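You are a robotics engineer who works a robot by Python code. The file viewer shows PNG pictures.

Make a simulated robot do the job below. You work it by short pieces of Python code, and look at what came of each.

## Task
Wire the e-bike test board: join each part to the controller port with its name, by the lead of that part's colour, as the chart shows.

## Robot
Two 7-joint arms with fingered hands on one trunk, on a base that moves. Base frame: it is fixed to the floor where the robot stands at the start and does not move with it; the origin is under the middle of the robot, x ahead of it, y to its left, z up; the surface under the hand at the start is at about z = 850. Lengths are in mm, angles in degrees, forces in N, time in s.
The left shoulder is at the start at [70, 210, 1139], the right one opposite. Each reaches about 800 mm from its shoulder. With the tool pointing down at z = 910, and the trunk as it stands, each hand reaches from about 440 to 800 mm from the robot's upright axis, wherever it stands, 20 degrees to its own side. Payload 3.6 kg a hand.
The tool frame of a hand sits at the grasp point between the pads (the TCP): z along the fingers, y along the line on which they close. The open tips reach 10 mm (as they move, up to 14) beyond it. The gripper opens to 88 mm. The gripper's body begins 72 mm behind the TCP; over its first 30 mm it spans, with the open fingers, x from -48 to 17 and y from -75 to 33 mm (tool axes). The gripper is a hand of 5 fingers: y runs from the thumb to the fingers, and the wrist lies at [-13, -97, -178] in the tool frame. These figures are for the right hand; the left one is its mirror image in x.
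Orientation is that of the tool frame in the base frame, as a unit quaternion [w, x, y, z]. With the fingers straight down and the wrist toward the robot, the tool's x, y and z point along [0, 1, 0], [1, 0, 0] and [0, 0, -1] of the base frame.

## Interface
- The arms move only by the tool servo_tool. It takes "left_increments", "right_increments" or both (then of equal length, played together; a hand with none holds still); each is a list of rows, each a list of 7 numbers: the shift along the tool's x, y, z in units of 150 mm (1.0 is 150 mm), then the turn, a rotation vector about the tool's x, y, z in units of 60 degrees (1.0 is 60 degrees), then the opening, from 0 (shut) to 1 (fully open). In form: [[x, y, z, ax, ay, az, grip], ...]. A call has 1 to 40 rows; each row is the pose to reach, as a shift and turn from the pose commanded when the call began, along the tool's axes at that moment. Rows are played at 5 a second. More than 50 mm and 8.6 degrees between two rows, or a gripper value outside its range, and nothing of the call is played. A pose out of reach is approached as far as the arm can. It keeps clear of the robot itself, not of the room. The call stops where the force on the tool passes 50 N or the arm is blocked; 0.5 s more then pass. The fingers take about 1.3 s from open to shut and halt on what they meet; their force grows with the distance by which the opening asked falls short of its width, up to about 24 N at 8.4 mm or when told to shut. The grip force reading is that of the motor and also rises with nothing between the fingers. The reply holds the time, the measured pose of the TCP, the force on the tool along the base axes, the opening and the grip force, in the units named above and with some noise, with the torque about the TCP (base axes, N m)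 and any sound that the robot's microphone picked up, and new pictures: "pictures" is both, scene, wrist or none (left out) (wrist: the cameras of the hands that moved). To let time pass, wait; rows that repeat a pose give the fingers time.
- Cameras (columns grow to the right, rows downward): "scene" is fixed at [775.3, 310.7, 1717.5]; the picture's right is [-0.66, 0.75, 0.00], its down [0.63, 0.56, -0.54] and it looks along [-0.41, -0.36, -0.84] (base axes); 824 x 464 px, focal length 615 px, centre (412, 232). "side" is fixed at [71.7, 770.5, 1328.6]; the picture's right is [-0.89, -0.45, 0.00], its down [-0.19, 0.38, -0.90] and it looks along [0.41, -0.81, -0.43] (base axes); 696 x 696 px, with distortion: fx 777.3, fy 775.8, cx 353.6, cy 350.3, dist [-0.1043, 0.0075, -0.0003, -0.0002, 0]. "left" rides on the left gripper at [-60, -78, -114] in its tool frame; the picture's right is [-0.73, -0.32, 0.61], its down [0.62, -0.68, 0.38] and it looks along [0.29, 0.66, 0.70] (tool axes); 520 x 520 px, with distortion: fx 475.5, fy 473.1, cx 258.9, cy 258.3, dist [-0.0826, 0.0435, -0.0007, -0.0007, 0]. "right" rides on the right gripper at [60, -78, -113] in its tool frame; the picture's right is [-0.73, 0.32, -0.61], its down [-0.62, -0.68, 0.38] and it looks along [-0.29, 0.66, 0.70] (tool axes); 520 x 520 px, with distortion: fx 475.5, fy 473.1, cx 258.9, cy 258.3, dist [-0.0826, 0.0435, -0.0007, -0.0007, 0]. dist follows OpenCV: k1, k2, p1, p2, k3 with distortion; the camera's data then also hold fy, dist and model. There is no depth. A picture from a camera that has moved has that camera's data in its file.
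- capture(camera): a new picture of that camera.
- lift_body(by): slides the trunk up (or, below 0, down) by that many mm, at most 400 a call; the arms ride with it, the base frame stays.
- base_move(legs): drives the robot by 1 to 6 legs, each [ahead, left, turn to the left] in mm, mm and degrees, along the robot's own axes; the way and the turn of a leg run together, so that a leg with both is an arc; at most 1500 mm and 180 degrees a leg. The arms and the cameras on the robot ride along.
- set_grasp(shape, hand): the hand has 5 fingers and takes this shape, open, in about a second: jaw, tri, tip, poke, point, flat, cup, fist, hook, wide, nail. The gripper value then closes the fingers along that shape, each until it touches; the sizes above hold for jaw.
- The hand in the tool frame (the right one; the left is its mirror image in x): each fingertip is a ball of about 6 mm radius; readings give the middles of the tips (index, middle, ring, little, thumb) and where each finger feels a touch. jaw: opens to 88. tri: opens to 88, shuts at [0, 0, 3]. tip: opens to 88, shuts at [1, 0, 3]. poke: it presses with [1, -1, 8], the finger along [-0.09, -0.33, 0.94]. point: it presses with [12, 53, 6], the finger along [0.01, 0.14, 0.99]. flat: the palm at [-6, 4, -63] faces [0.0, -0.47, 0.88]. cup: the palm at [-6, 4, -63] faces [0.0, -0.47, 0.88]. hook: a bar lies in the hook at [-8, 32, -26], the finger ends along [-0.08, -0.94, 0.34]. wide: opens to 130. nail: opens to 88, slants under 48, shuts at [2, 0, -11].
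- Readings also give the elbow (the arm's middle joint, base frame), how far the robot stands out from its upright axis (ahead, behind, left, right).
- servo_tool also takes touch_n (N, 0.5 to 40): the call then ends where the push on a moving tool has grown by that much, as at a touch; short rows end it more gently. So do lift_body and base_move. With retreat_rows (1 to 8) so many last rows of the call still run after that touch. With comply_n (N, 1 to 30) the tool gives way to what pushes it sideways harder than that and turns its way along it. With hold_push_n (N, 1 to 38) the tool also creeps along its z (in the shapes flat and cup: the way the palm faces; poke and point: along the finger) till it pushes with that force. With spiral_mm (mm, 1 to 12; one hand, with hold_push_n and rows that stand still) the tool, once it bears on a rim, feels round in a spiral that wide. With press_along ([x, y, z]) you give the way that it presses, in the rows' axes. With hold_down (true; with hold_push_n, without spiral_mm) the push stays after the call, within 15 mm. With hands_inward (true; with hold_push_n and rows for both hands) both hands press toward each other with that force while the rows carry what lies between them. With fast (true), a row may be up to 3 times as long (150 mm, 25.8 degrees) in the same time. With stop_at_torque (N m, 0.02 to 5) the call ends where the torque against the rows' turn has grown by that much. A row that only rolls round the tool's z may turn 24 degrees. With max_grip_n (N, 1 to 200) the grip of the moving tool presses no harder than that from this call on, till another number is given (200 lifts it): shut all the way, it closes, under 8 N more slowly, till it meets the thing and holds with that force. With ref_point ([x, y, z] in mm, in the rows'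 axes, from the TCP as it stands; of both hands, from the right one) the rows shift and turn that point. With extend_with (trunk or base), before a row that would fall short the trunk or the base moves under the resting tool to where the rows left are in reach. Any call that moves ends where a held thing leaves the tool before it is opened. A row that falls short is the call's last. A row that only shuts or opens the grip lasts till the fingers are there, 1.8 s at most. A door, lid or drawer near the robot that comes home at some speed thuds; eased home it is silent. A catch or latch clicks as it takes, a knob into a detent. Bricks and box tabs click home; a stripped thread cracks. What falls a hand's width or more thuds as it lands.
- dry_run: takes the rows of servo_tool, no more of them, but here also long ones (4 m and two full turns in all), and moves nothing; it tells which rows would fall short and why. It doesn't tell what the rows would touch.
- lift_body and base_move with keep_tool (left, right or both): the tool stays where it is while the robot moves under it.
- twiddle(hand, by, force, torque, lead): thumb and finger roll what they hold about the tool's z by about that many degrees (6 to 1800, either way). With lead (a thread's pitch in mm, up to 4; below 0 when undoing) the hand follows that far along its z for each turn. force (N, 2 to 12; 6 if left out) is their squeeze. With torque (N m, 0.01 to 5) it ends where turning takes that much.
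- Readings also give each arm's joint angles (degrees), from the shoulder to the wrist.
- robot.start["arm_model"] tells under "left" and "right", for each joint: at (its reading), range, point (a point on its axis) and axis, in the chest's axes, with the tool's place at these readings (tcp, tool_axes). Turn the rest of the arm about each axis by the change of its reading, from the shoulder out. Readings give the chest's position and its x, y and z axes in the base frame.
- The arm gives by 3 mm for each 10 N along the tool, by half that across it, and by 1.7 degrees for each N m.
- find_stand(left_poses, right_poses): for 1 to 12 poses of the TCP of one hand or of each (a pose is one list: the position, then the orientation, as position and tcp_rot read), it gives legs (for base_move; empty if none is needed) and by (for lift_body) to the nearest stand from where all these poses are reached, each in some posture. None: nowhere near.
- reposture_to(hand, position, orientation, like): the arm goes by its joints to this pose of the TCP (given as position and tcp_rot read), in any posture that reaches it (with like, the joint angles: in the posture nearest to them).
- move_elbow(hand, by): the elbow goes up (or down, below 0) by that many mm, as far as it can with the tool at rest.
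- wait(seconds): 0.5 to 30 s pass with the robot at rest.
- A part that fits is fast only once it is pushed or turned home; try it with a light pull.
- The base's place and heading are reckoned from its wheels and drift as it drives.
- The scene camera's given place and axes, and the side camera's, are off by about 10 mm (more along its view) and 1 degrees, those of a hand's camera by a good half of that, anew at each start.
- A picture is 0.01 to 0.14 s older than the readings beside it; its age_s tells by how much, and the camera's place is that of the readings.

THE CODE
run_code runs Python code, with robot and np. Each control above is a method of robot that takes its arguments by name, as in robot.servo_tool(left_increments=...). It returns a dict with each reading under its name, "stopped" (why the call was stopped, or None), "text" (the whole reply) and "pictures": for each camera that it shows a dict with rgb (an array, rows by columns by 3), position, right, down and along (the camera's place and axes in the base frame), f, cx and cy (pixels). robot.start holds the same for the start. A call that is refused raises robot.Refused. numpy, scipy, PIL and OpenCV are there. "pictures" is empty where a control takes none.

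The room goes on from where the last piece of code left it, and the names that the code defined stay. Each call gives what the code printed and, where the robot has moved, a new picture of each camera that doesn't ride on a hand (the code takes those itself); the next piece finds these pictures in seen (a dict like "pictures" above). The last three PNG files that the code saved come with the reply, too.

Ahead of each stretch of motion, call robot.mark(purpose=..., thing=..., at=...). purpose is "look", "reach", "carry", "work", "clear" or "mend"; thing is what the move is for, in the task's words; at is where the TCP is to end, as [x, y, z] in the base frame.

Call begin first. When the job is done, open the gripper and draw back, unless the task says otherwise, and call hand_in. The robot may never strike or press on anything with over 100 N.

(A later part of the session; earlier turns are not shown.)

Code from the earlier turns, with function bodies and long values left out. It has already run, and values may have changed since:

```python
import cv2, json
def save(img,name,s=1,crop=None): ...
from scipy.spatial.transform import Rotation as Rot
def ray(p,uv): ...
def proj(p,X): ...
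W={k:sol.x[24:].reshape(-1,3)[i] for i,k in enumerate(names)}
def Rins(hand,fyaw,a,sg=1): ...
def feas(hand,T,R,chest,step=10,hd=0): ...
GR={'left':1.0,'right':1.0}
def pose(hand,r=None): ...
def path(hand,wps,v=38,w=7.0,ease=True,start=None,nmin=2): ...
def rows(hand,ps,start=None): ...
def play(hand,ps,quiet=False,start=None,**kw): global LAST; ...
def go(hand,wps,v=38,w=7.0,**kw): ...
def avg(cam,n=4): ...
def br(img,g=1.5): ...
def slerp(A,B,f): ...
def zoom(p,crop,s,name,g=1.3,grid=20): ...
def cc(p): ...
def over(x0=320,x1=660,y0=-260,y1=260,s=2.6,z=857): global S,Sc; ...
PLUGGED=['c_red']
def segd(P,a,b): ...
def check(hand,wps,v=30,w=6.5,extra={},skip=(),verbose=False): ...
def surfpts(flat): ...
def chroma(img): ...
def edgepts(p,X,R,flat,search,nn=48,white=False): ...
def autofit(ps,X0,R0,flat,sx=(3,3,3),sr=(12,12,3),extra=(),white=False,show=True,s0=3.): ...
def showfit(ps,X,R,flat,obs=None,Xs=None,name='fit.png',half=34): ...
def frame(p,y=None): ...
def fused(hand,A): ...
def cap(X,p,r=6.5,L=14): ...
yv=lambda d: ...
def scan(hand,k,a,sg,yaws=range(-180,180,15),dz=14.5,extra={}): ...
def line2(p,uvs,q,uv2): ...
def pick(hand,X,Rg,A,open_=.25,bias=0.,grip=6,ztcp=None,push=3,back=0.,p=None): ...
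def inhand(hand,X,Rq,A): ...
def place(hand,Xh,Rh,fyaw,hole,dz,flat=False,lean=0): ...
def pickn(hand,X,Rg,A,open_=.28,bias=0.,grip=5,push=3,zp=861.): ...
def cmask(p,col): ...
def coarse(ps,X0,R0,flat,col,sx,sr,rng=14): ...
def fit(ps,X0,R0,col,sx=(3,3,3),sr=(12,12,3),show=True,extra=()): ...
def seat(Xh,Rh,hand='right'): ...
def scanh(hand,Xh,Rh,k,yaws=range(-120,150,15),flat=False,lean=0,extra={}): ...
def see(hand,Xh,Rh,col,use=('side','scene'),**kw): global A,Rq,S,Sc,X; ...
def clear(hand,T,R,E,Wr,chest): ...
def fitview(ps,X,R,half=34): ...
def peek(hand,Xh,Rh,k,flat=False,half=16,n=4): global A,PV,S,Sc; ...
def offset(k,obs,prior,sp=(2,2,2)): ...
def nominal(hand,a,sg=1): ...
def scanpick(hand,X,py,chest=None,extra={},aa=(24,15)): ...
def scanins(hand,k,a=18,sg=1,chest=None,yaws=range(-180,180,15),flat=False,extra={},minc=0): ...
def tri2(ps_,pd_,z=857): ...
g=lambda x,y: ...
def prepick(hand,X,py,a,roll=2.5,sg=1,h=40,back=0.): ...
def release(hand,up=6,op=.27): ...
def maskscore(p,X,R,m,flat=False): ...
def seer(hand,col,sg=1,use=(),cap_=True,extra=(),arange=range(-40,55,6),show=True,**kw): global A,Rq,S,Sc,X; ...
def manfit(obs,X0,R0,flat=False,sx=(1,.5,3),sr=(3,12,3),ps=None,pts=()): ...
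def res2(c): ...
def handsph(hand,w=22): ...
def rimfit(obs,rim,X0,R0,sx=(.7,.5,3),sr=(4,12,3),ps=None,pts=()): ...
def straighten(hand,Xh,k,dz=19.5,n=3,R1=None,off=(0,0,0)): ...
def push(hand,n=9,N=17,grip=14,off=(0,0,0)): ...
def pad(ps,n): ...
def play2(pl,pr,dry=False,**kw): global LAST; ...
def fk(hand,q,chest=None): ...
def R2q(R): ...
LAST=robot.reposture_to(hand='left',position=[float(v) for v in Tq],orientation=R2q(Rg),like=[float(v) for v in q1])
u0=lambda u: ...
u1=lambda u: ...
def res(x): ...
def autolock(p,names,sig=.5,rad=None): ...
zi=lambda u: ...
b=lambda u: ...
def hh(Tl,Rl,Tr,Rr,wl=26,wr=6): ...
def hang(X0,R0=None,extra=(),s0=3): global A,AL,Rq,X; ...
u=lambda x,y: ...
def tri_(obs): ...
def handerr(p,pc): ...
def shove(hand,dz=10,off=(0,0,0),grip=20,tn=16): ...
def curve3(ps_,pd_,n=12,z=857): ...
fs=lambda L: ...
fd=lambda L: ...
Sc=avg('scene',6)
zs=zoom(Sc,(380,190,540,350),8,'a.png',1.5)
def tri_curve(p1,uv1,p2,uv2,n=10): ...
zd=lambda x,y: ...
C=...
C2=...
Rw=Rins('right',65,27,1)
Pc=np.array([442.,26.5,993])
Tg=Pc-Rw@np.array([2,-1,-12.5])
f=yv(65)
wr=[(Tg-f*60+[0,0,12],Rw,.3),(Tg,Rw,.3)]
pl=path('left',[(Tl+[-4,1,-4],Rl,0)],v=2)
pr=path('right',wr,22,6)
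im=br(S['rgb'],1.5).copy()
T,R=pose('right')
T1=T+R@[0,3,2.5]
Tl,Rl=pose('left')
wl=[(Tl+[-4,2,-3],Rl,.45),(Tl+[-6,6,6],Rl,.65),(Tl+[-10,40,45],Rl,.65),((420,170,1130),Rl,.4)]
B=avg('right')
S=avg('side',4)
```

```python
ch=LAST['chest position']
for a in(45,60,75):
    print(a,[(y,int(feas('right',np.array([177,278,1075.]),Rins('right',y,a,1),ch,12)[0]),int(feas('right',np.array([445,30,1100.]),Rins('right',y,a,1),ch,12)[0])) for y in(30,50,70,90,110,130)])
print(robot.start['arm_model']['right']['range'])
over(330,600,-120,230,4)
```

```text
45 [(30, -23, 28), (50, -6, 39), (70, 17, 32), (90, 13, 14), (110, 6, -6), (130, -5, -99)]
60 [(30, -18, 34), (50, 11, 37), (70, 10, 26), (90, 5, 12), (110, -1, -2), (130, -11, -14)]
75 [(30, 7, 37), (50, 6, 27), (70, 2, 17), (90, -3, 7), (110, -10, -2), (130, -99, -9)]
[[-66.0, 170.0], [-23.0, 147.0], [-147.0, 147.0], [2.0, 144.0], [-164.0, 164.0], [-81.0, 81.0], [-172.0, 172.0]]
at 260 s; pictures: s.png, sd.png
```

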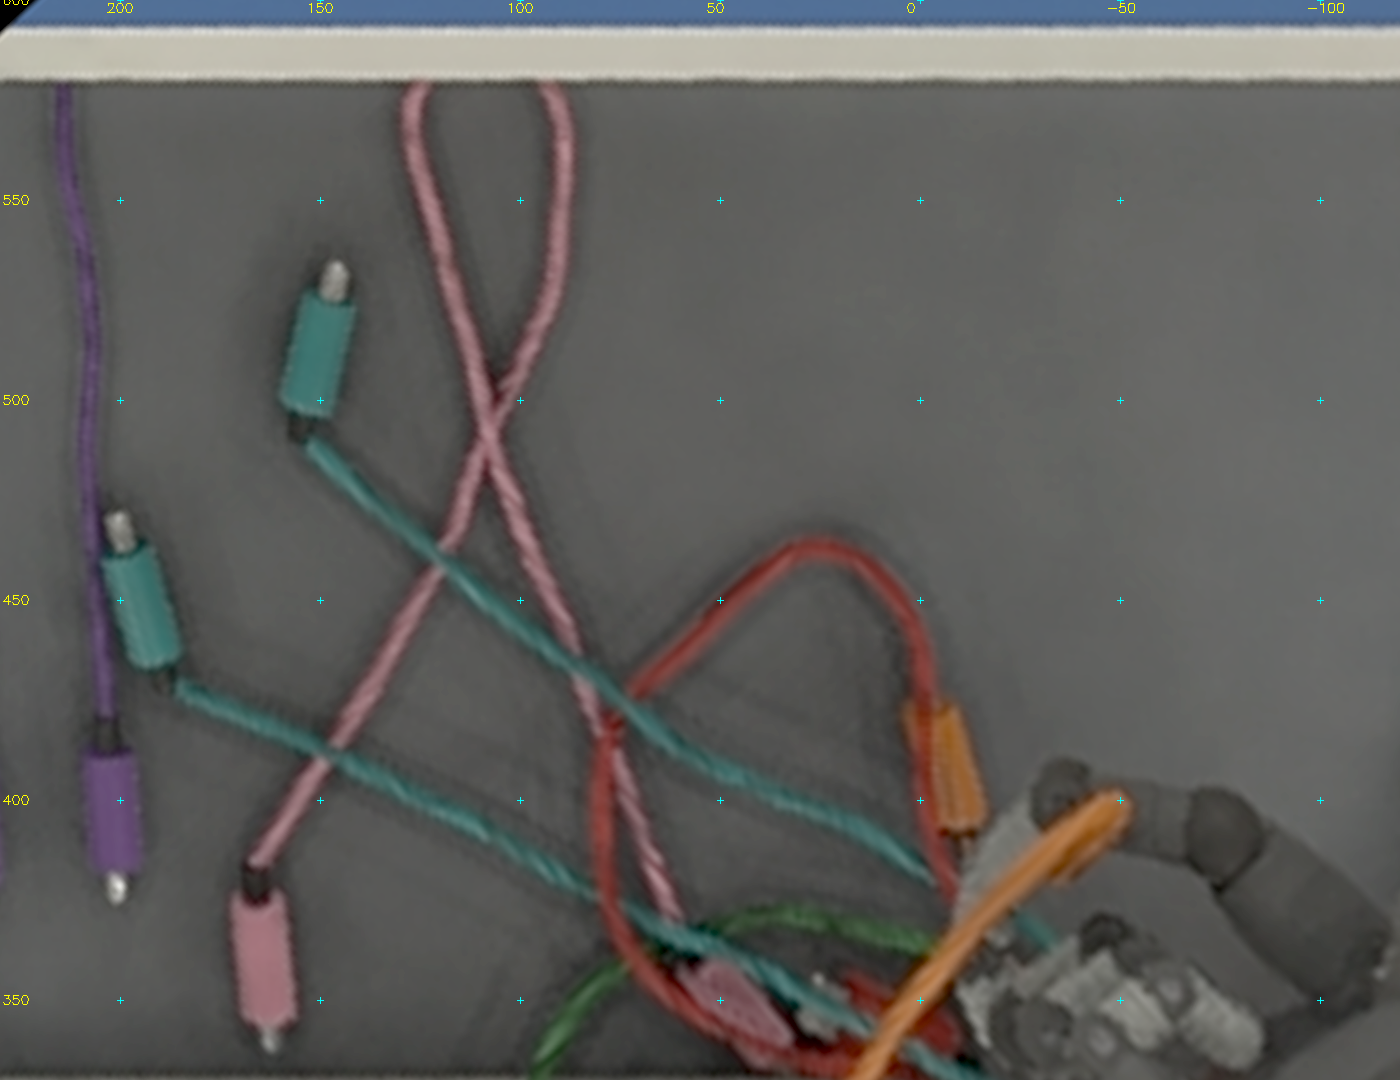

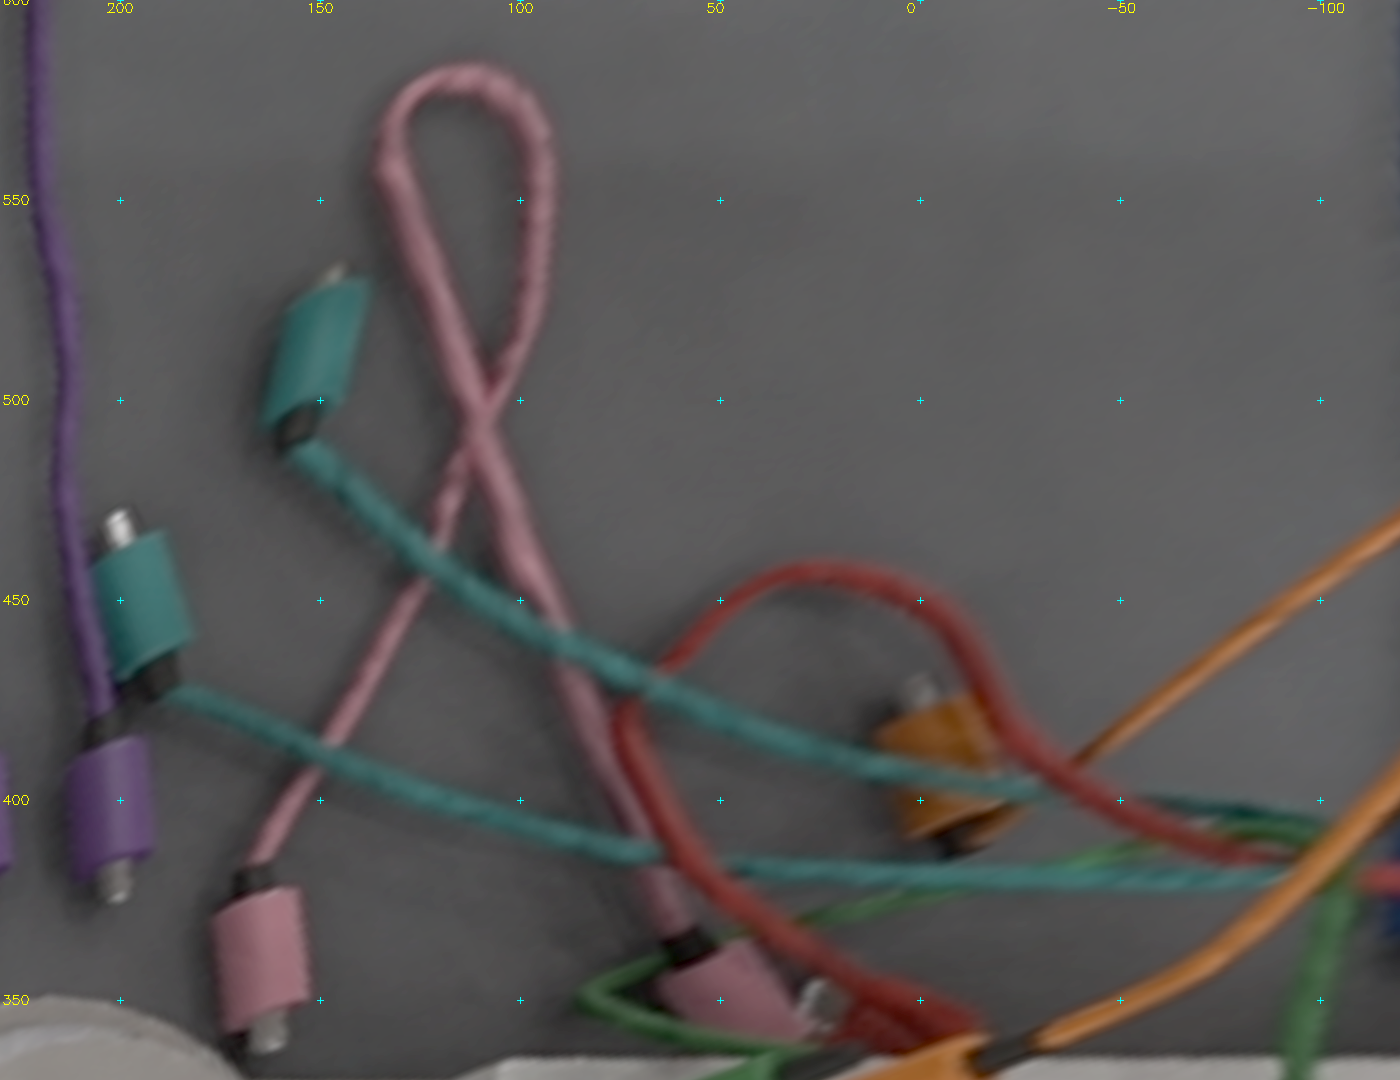

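```python
T,R=pose('right'); pcR=np.array([3,-2,-12.]); Pc=T+R@pcR
R1=Rins('right',58,75,1)
wr=[(Pc+[-4,-20,12]-R1@pcR,R1,0),(np.array([432,-15,1070])-R1@pcR,R1,0),(np.array([432,5,1135])-R1@pcR,R1,0)]
RL=Rins('left',-20,33,1); Tl,Rl=pose('left'); TLw=W['p_orange']+[0,0,50]-yv(-20)*32
wl=[((300,290,1070),slerp(Rl,RL,.6),.3),(TLw+[5,0,30],RL,.3),(TLw,RL,.3)]
check('right',wr,20,6); check('left',wl,30,7)
pr=path('right',wr,20,6); pl=path('left',wl,28,7); print(len(pl),len(pr))
play2(pl,pr,dry=True)
```

```text
margin [36, 37, 37, 35, 35, 35, 33, 30, 26, 25, 25, 25, 25, 26, 26, 27, 26]
clear [((99.5, 'chart'), 8), ((100.0, 'chart'), 9), ((103.5, 'chart'), 10), ((103.7, 'chart'), 7)]
17 every row is in reach
margin [30, 24, 20, 16, 14, 14, 14, 14, 15, 18, 21, 25, 4, 34, 33]
clear [((42.4, 'fb'), 14), ((52.3, 'fb'), 13), ((71.1, 'fb'), 12), ((87.3, 'motor'), 11)]
15 every row is in reach
16 17
17 ['every row is in reach', 'left fingertips at the last pose, as now bent (base frame): [[130.0, 268.0, 942.0], [120.0, 301.0, 964.0], [124.0, 303.0, 979.0], [124.0, 304.0, 990.0], [146.0, 314.0, 942.0]]', 'right fingertips at the last pose, as now bent (base frame): [[428.0, 6.0, 1134.0], [432.0, 6.0, 1174.0], [440.0, 15.0, 1183.0], [445.0, 22.0, 1189.0], [436.0, 5.0, 1136.0]]']
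at 260 s; pictures: scene, side
```

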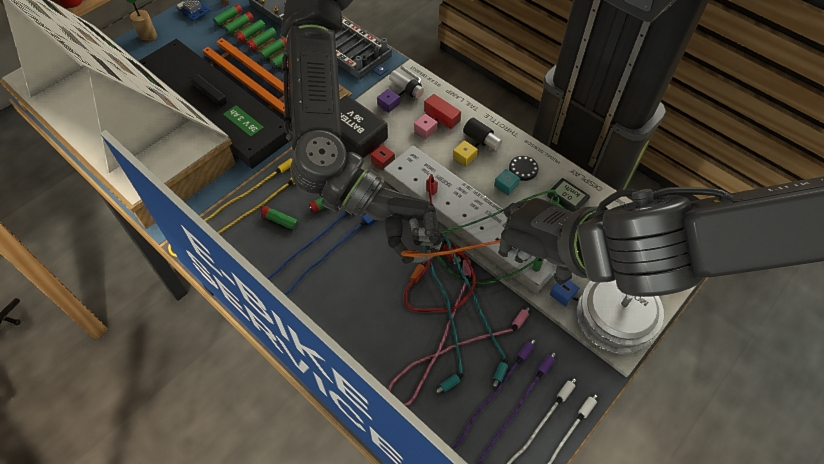

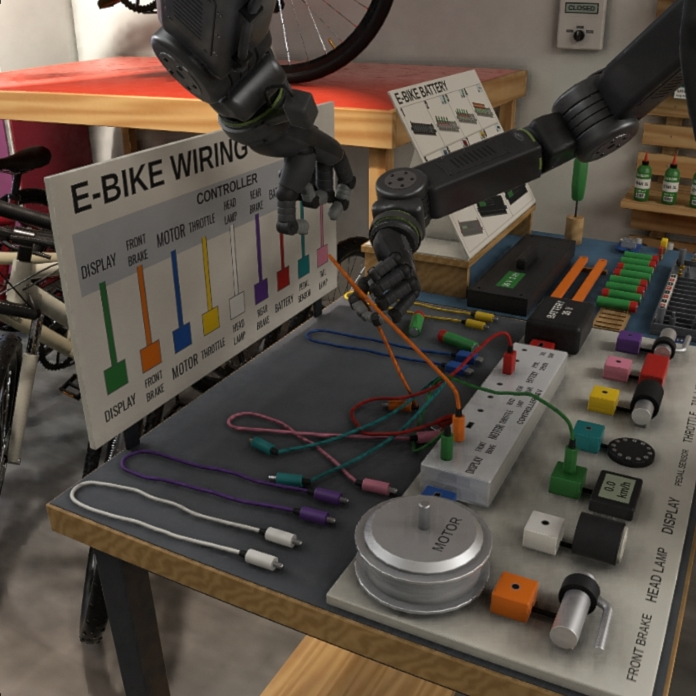

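```python
robot.mark(purpose='carry',thing='orange lead',at=list(wr[-1][0].round()))
play2(pl,pr)
B=avg('right',2);A=avg('left',2)
save(br(B['rgb'],1.4),'a.png',2); save(br(A['rgb'],1.4),'b.png',2)
```

```text
t 263.8 left pos [147.3, 288.4, 937.8] F [-0.2, 0.3, 0.1] M [-0.02, 0.01, 0.01] w 26.2 gf 0.1 q [44.2, 80.3, -143.8, 106.9, 48.7, 52.5, -95.5] chest 1385.0 stopped None
   > left joints allow a turn about the tool's z of: [30.0, -30.0]
   > right joints allow a turn about the tool's z of: [60.0, -110.0]
t 263.8 right pos [434.3, 11.5, 1124.7] F [-0.3, -0.4, 0.4] M [0.0, 0.02, -0.02] w 0.0 gf 8.0 q [77.8, 26.7, -88.8, 92.2, 116.0, -70.2, -95.0] chest 1385.0 stopped None
   > left joints allow a turn about the tool's z of: [30.0, -30.0]
   > right joints allow a turn about the tool's z of: [60.0, -110.0]
at 264 s; pictures: scene, side, a.png, b.png
```

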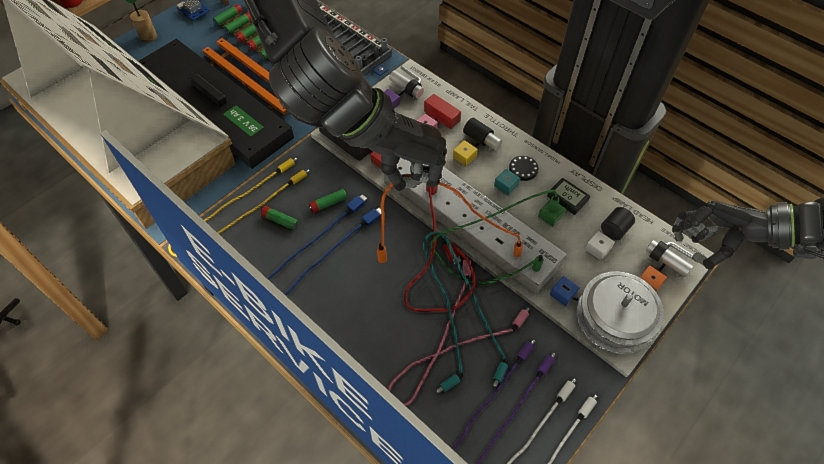

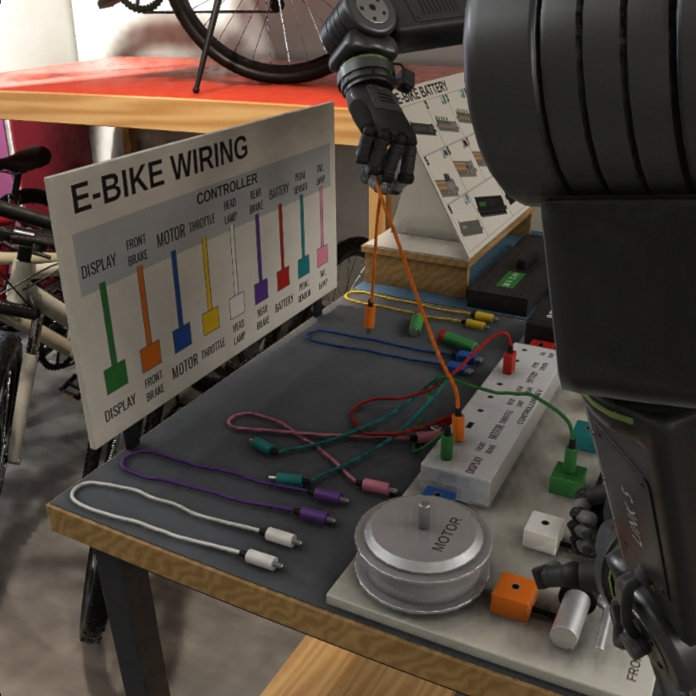

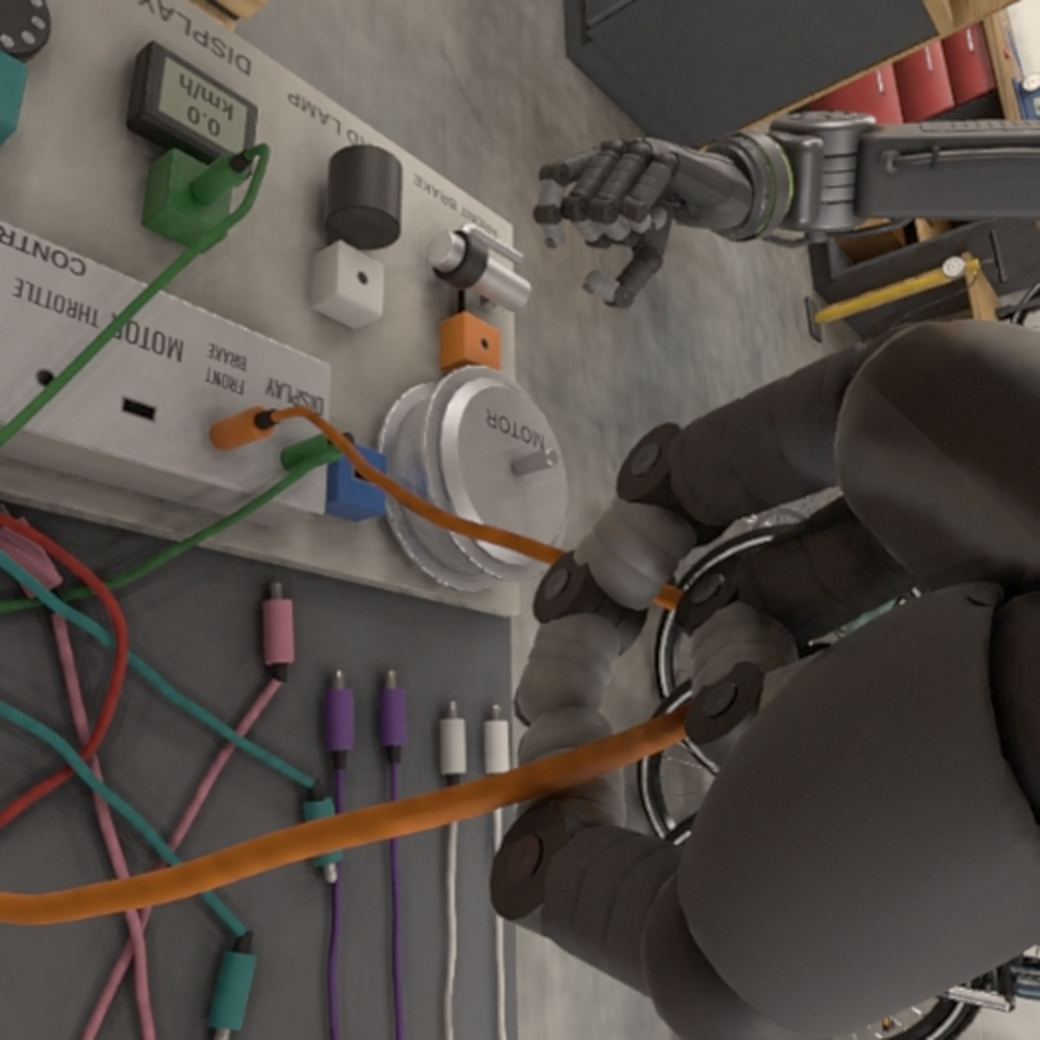

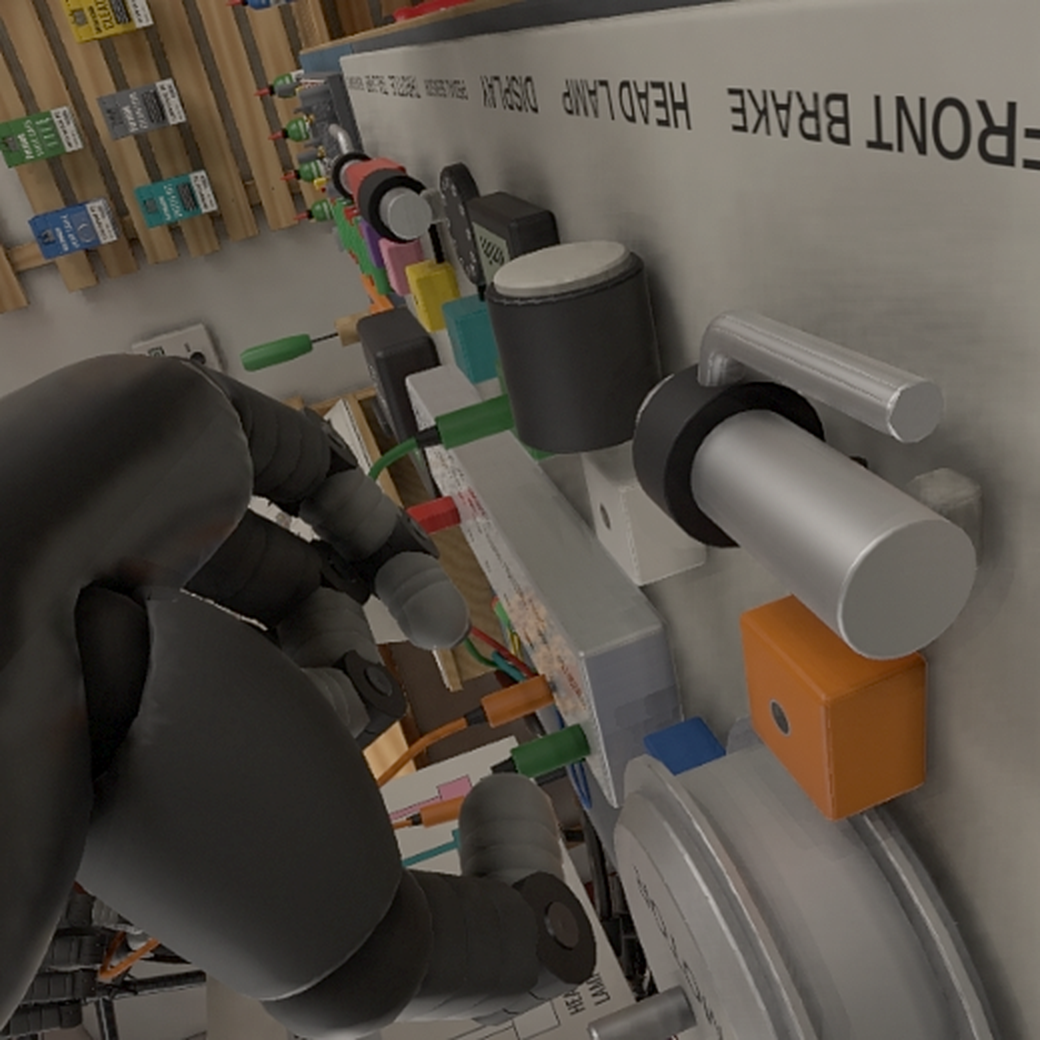

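```python
S=avg('side',2);Sc=avg('scene',2)
def cblob(p,col,uv,r=18):
    m=cmask(p,col).astype(np.uint8); m=cv2.morphologyEx(m,cv2.MORPH_OPEN,np.ones((6,6),np.uint8)); y,x=np.nonzero(m); k=np.hypot(x-uv[0],y-uv[1])<r
    return np.array([x[k].mean(),y[k].mean()])-.5
u1=cblob(Sc,'orange',(381,254)); u2=cblob(S,'orange',(370,317)); Xp=tri_([(Sc,u1),(S,u2)]); T,R=pose('right'); Pc=T+R@pcR; print(u1,u2,Xp,Xp-Pc)
ch=LAST['chest position']
for a in(50,58,66,75):
    print(a,[(y,int(feas('right',np.array([180,285,1075.]),Rins('right',y,a,1),ch,12)[0])) for y in(40,50,60,70,80)])
```

```text
[387.38 249.16] [376.43 316.78] [453.14 -26.79 960.76] [  20.32  -32.14 -174.76]
50 [(40, -18), (50, 1), (60, 14), (70, 14), (80, 12)]
58 [(40, -2), (50, 11), (60, 11), (70, 10), (80, 8)]
66 [(40, 8), (50, 8), (60, 7), (70, 6), (80, 4)]
75 [(40, 6), (50, 5), (60, 3), (70, 1), (80, -1)]
at 267 s; pictures: none, as the robot has not moved
```

```python
R2=Rins('right',62,56,1)
wr=[(np.array([400,160,1150])-R1@pcR,R1,0),(np.array([300,285,1150])-R2@pcR,R2,0),(np.array([205,298,1125])-R2@pcR,R2,0),(np.array([190,298,1108])-R2@pcR,R2,0)]
check('right',wr,22,5)
save(br(Sc['rgb'],1.4),'a.png',5,(330,160,530,300))
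```

```text
margin [27, 28, 29, 30, 30, 27, 26, 24, 23, 22, 21, 19, 17, 15, 13, 11, 11, 10, 9, 8, 7, 7]
clear [((145.5, 'chart'), 0), ((150.4, 'chart'), 1), ((155.2, 'chart'), 2), ((160.1, 'chart'), 3)]
22 every row is in reach
at 271 s; pictures: scene, side, a.png
```

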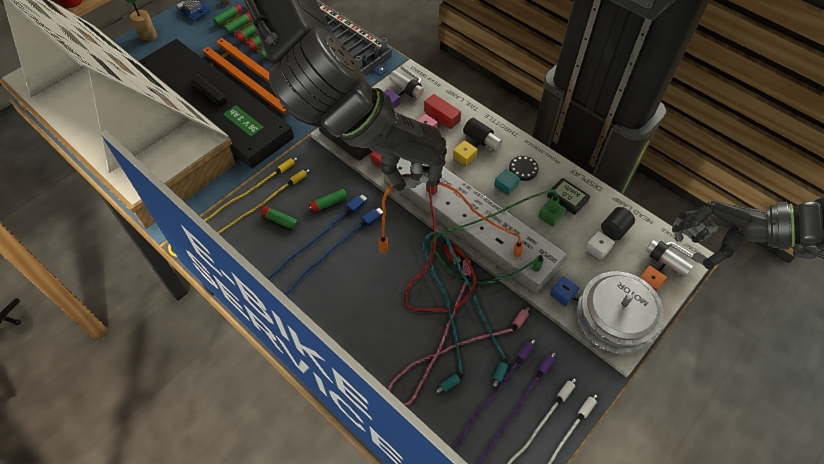

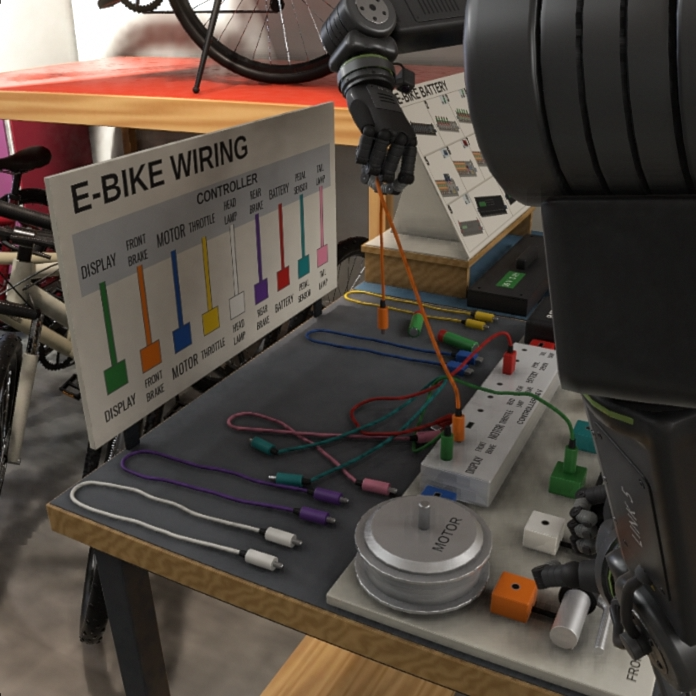

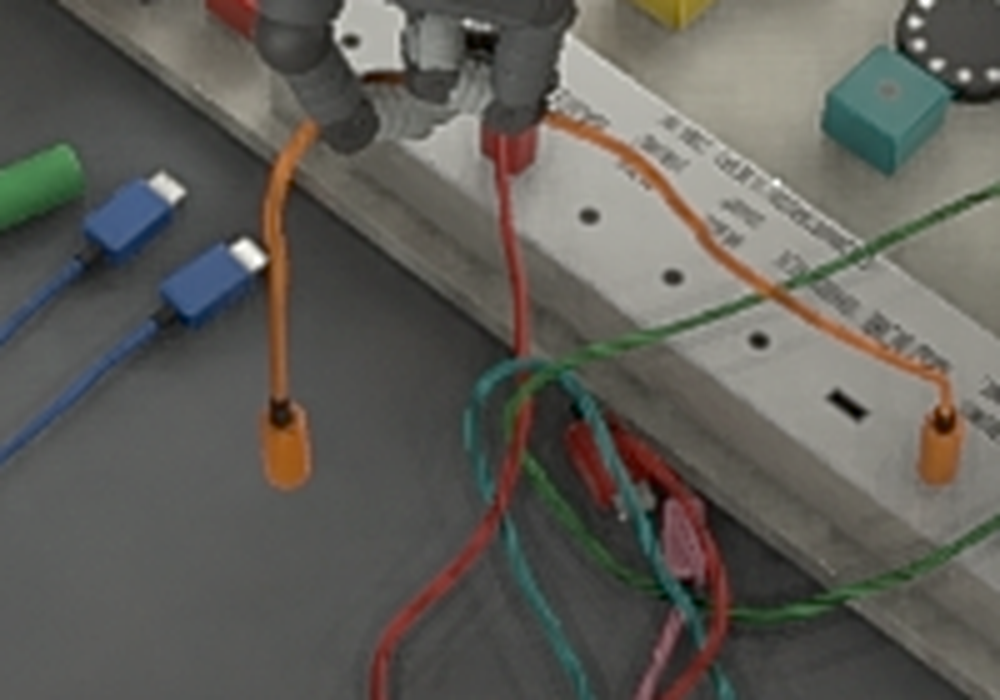

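```python
def smooth(hand,ps,n=4):
    T,R=pose(hand); q=[(T,R,GR[hand])]*(n-1)+ps+[ps[-1]]*(n-1); out=[]
    for i in range(len(ps)+n-1):
        w=q[i:i+n]; out.append((np.mean([x[0] for x in w],0),Rot.from_matrix([x[1] for x in w]).mean().as_matrix(),w[-1][2]))
    return out
wr=[(np.array([400,150,1140])-R1@pcR,R1,0),(np.array([300,255,1145])-R2@pcR,R2,0),(np.array([230,268,1135])-R2@pcR,R2,0),(np.array([182,296,1102])-R2@pcR,R2,0)]
ps=smooth('right',path('right',wr,22,5,ease=False))
d=robot.dry_run(right_increments=rows('right',ps))['text'].split('\n')[0]; print(d)
if 'every row' in d:
    robot.mark(purpose='carry',thing='orange lead',at=list(wr[-1][0].round()))
    play('right',ps)
    As=[robot.capture(camera='left')['pictures']['left'] for i in range(4)]
    save(np.vstack([np.hstack([br(a['rgb'],1.4) for a in As[:2]]),np.hstack([br(a['rgb'],1.4) for a in As[2:]])]),'a.png',1.4)
```

```text
every row is in reach
t 279.2 right pos [184.3, 304.9, 1093.0] F [0.1, -0.1, 0.1] M [0.04, 0.04, -0.01] w 0.0 gf 7.5 q [51.4, -14.9, -91.6, 97.1, 59.6, -54.0, -56.7] chest 1384.5 stopped None
   > right joints allow a turn about the tool's z of: [40.0, -10.0]
   > heard: pop
at 279 s; pictures: scene, side, a.png
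```

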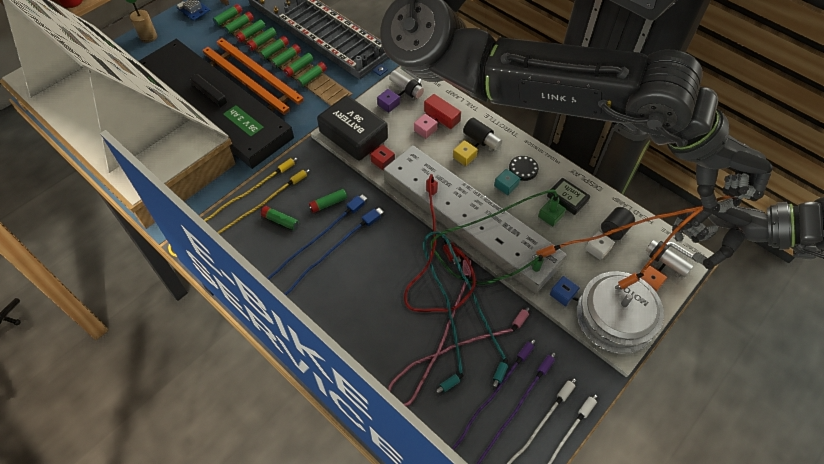

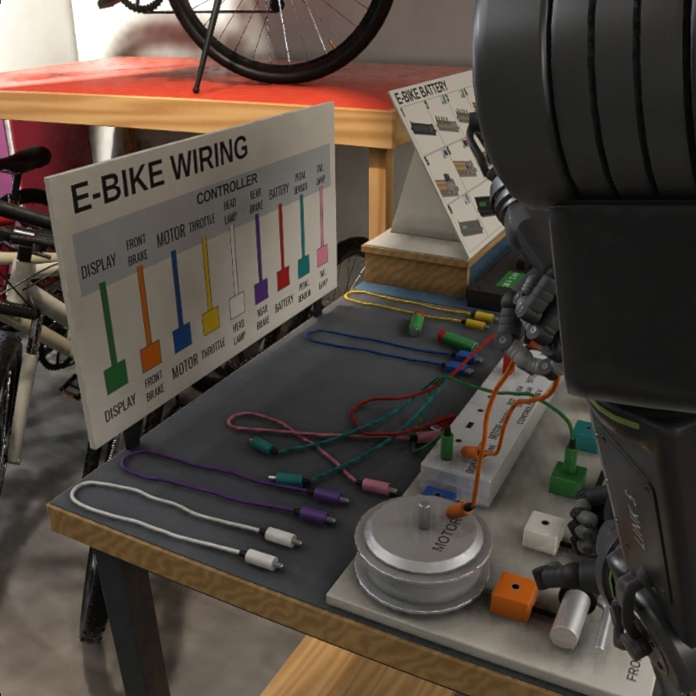

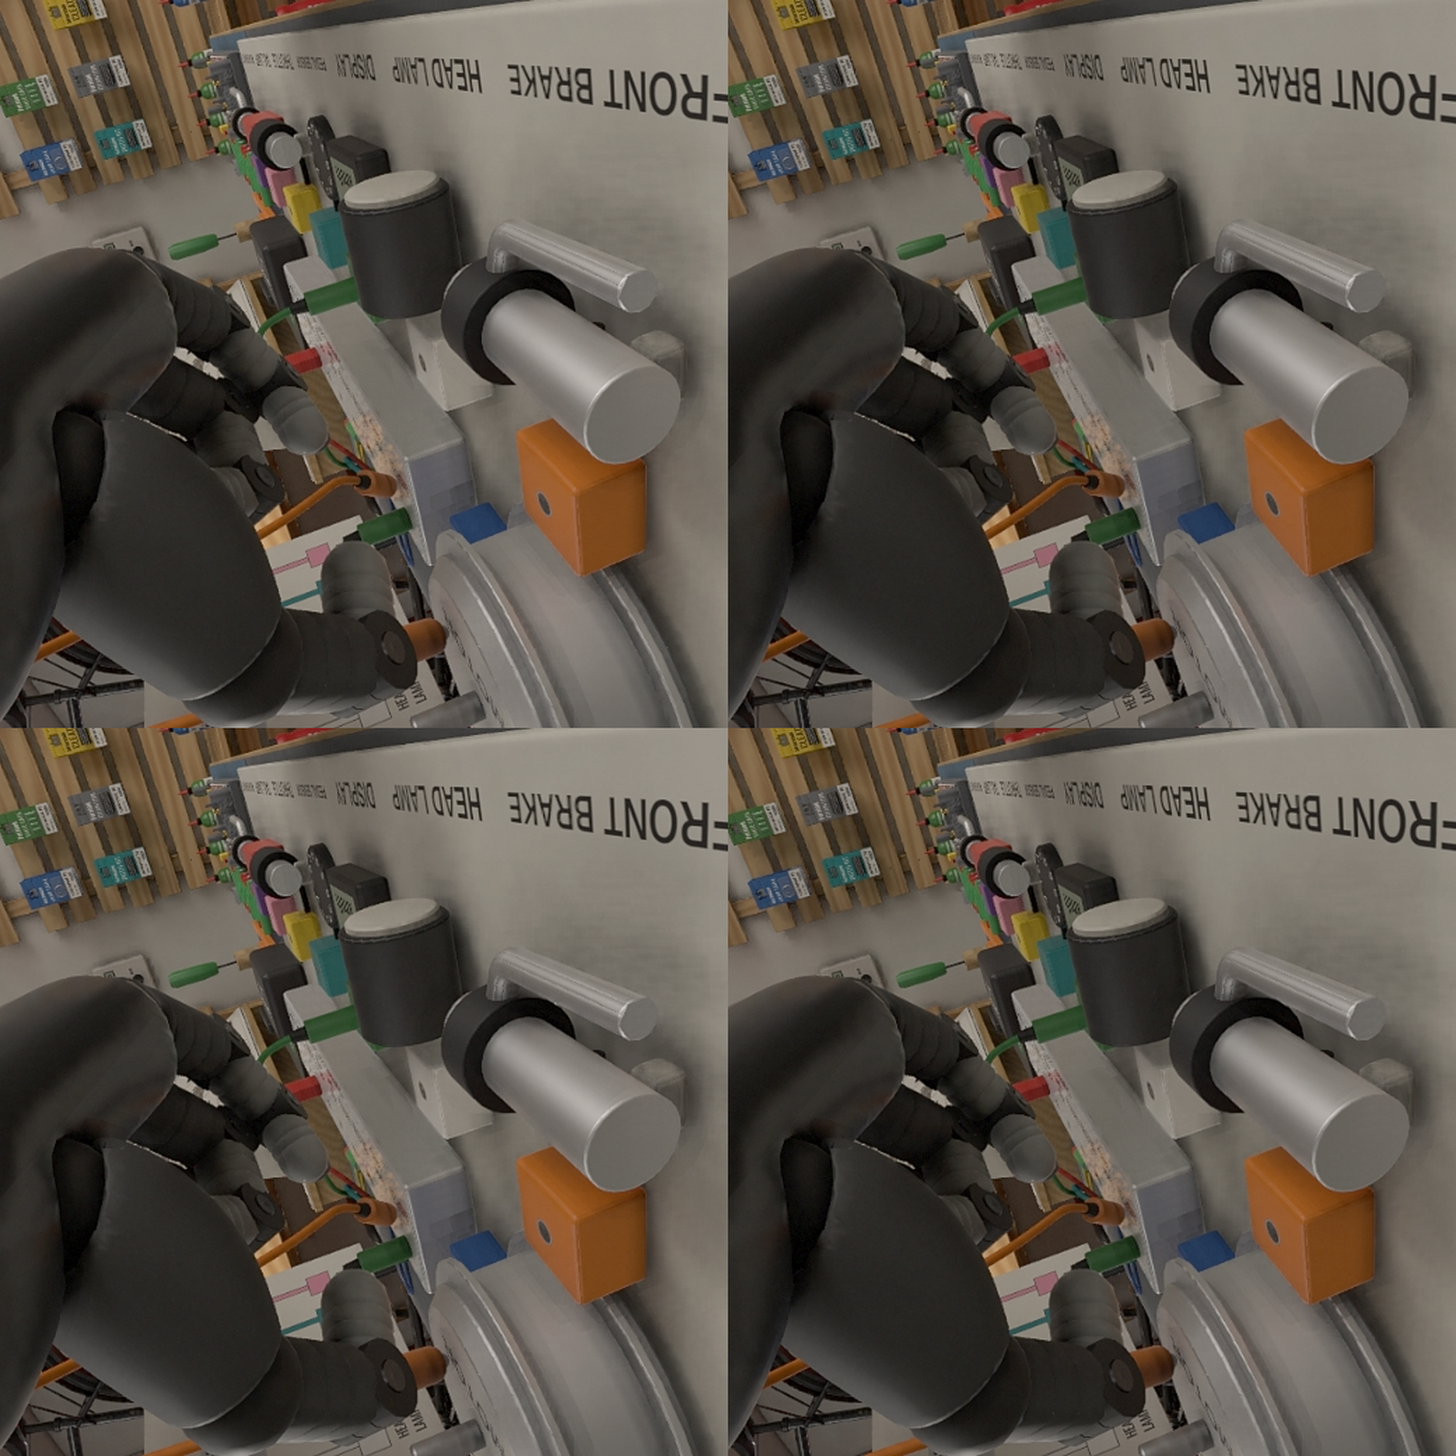

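```python
PLUGGED.remove('c_orange')
S=avg('side',4);Sc=avg('scene',4);B=avg('right',2)
zs=zoom(Sc,(500,160,760,320),6,'a.png',1.5)
zd=zoom(S,(410,300,590,560),5.5,'b.png',1.5)
save(br(B['rgb'],1.4),'c.png',2)
```

```text
at 280 s; pictures: a.png, b.png, c.png
```

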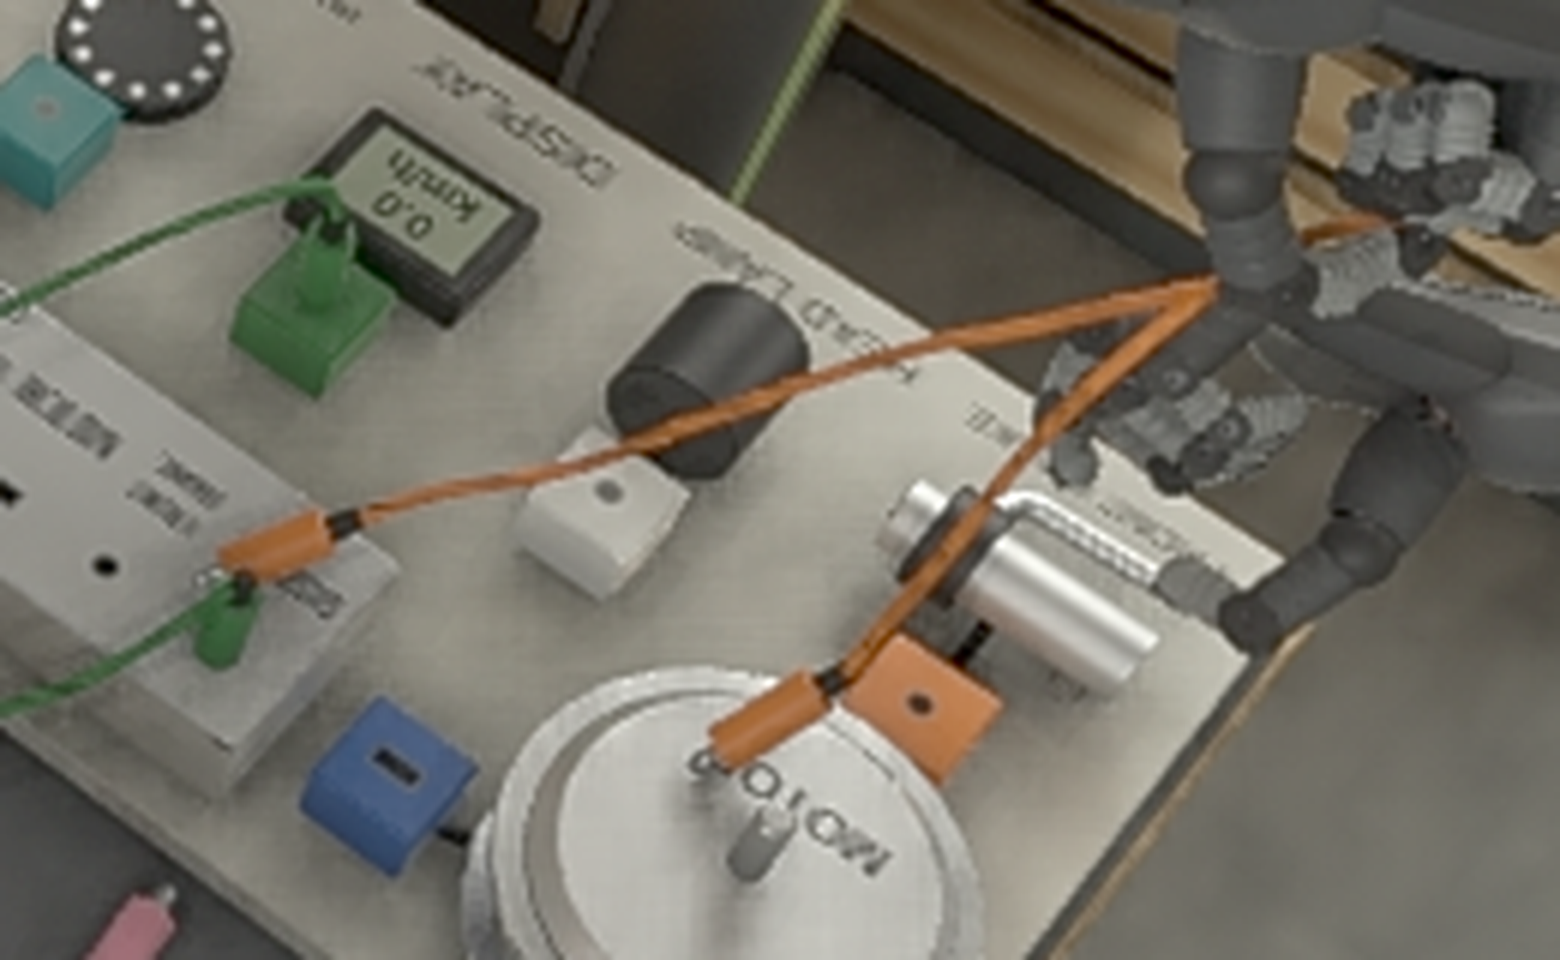

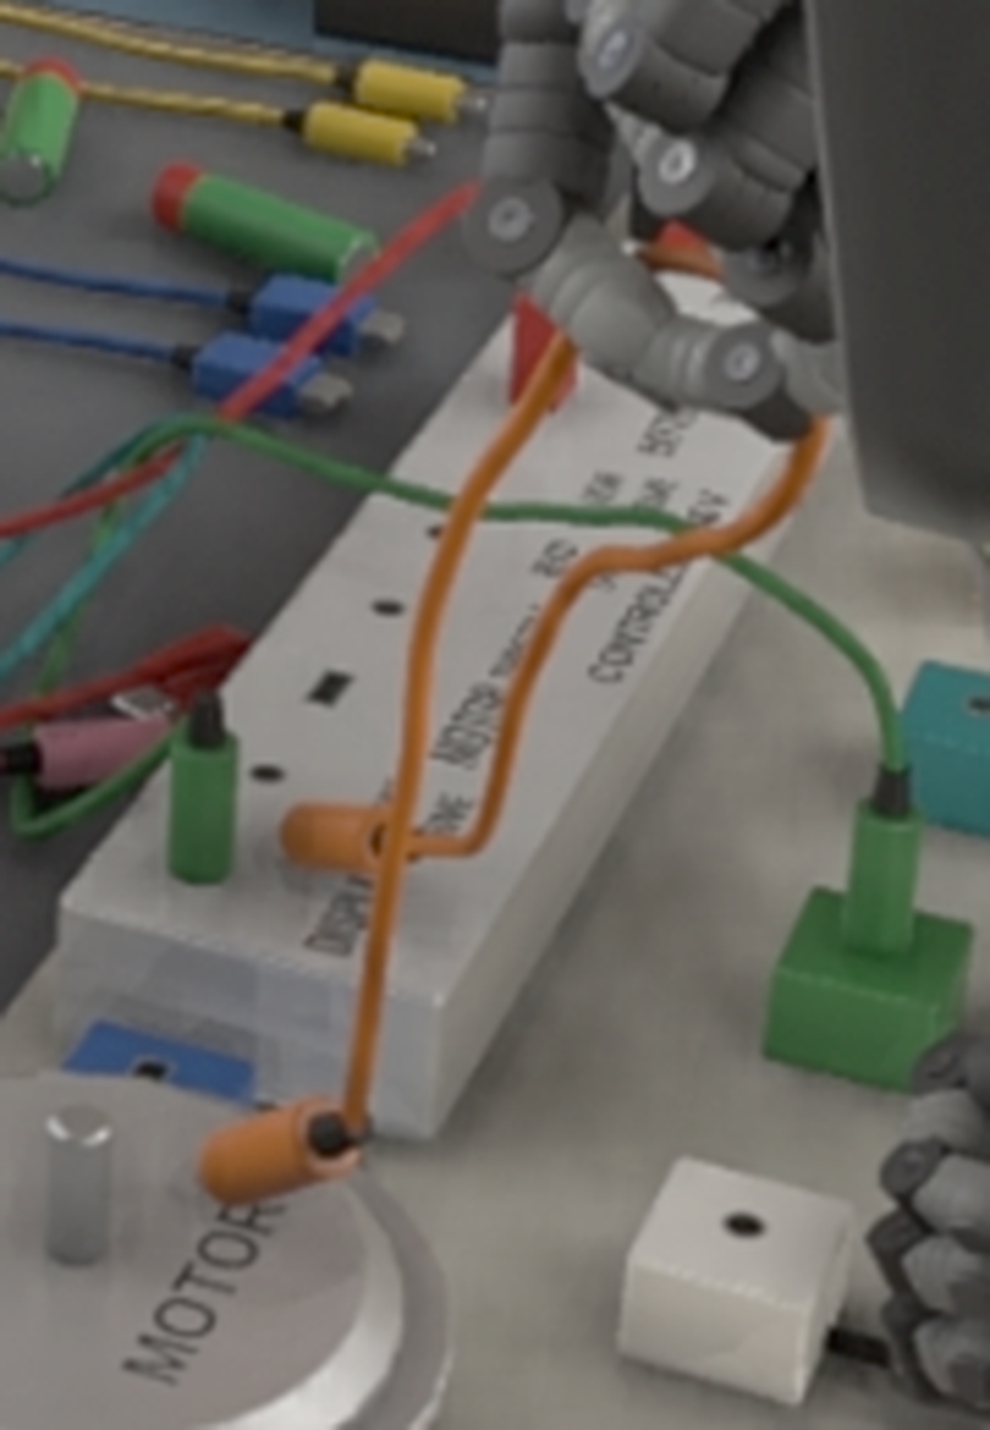

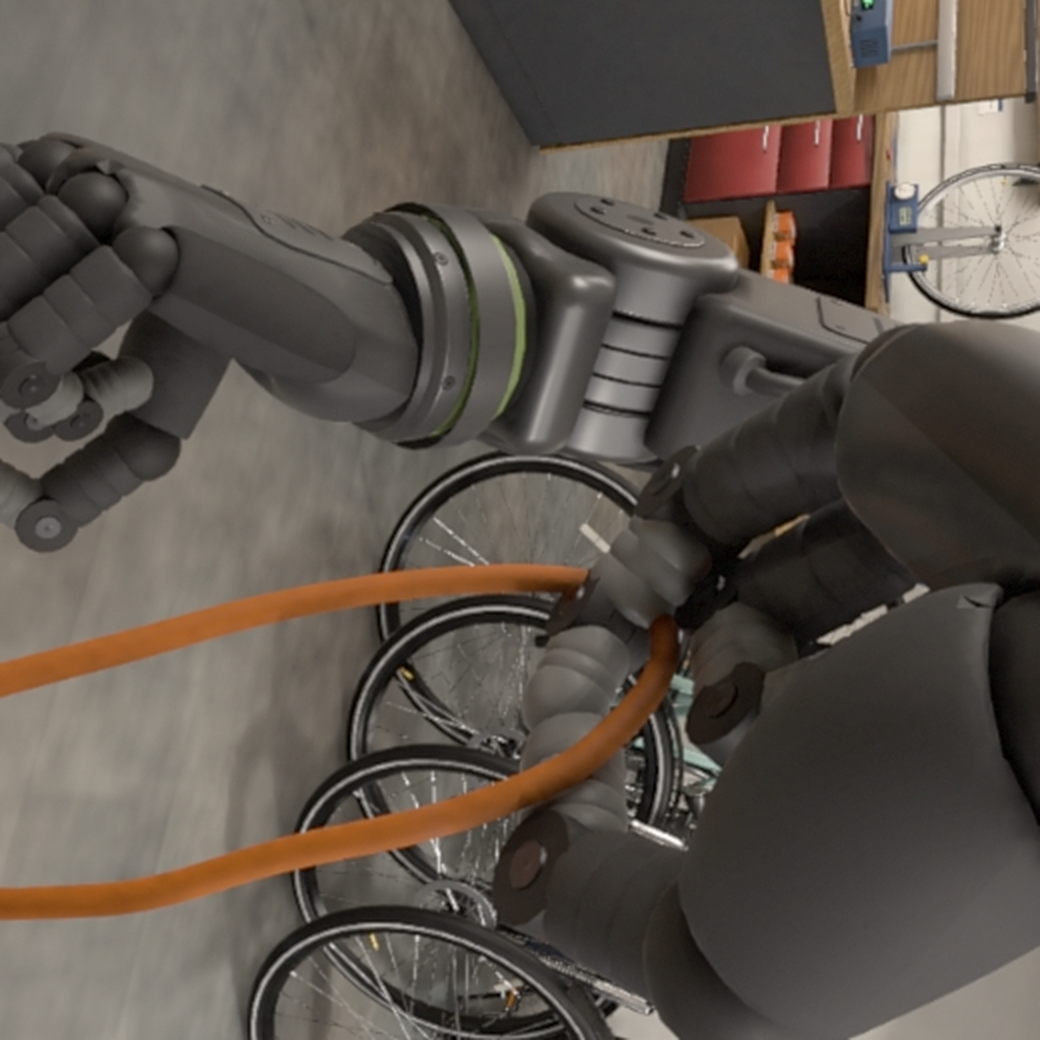

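```python
a1=tri_([(Sc,zs(768,720)),(S,zd(280,1155))]); b1=tri_([(Sc,zs(843,678)),(S,zd(352,1135))])
a2=tri_([(Sc,zs(275,547)),(S,zd(340,835))]); b2=tri_([(Sc,zs(360,518)),(S,zd(410,845))])
print(a1,b1,a2,b2)
C1=tri_curve(S,[zd(*u) for u in[(355,1110),(375,990),(397,850),(415,700),(435,580),(470,495),(520,420),(565,345)]],Sc,[zs(*u) for u in[(850,670),(900,610),(960,535),(1020,460),(1090,385),(1160,325),(1215,288)]]); print(C1.round(1))
C2=tri_curve(S,[zd(*u) for u in[(420,845),(475,845),(500,790),(515,700),(545,620),(600,560),(690,545),(760,515),(820,425)]],Sc,[zs(*u) for u in[(365,515),(450,490),(550,472),(640,440),(790,390),(930,340),(1100,310),(1200,288),(1300,250),(1420,225)]]); print(C2.round(1))
print(pose('right')[0]+pose('right')[1]@pcR)
```

```text
[237.26 254.37 928.41] [223.76 262.34 941.97] [268.21 132.8  909.23] [251.66 145.39 918.79]
[[ 223.1  263.   947.7    0.1]
 [ 221.7  264.1  965.1    0.1]
 [ 220.3  265.1  982.     0.1]
 [ 219.3  265.9  998.2    0.1]
 [ 218.6  266.7 1014.     0.1]
 [ 217.6  267.6 1029.6    0.1]
 [ 216.2  268.7 1044.8    0. ]
 [ 211.9  270.4 1059.9    0.1]
 [ 205.1  273.4 1074.4    0.1]
 [ 198.7  277.8 1089.3    0. ]]
[[ 249.7  146.4  919.8    0. ]
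 [ 232.2  170.6  942.2    0.1]
 [ 224.3  190.2  968.9    0.2]
 [ 219.7  203.8  990.8    0. ]
 [ 213.   218.6 1012.6    0. ]
 [ 203.1  232.9 1031.6    0.1]
 [ 188.9  253.6 1048.7    0.1]
 [ 175.5  273.7 1065.2    0. ]
 [ 166.9  285.  1079.5    0.1]
 [ 160.1  299.9 1096.6    0.1]]
[ 181.73  295.85 1101.27]
at 280 s; pictures: none, as the robot has not moved
```

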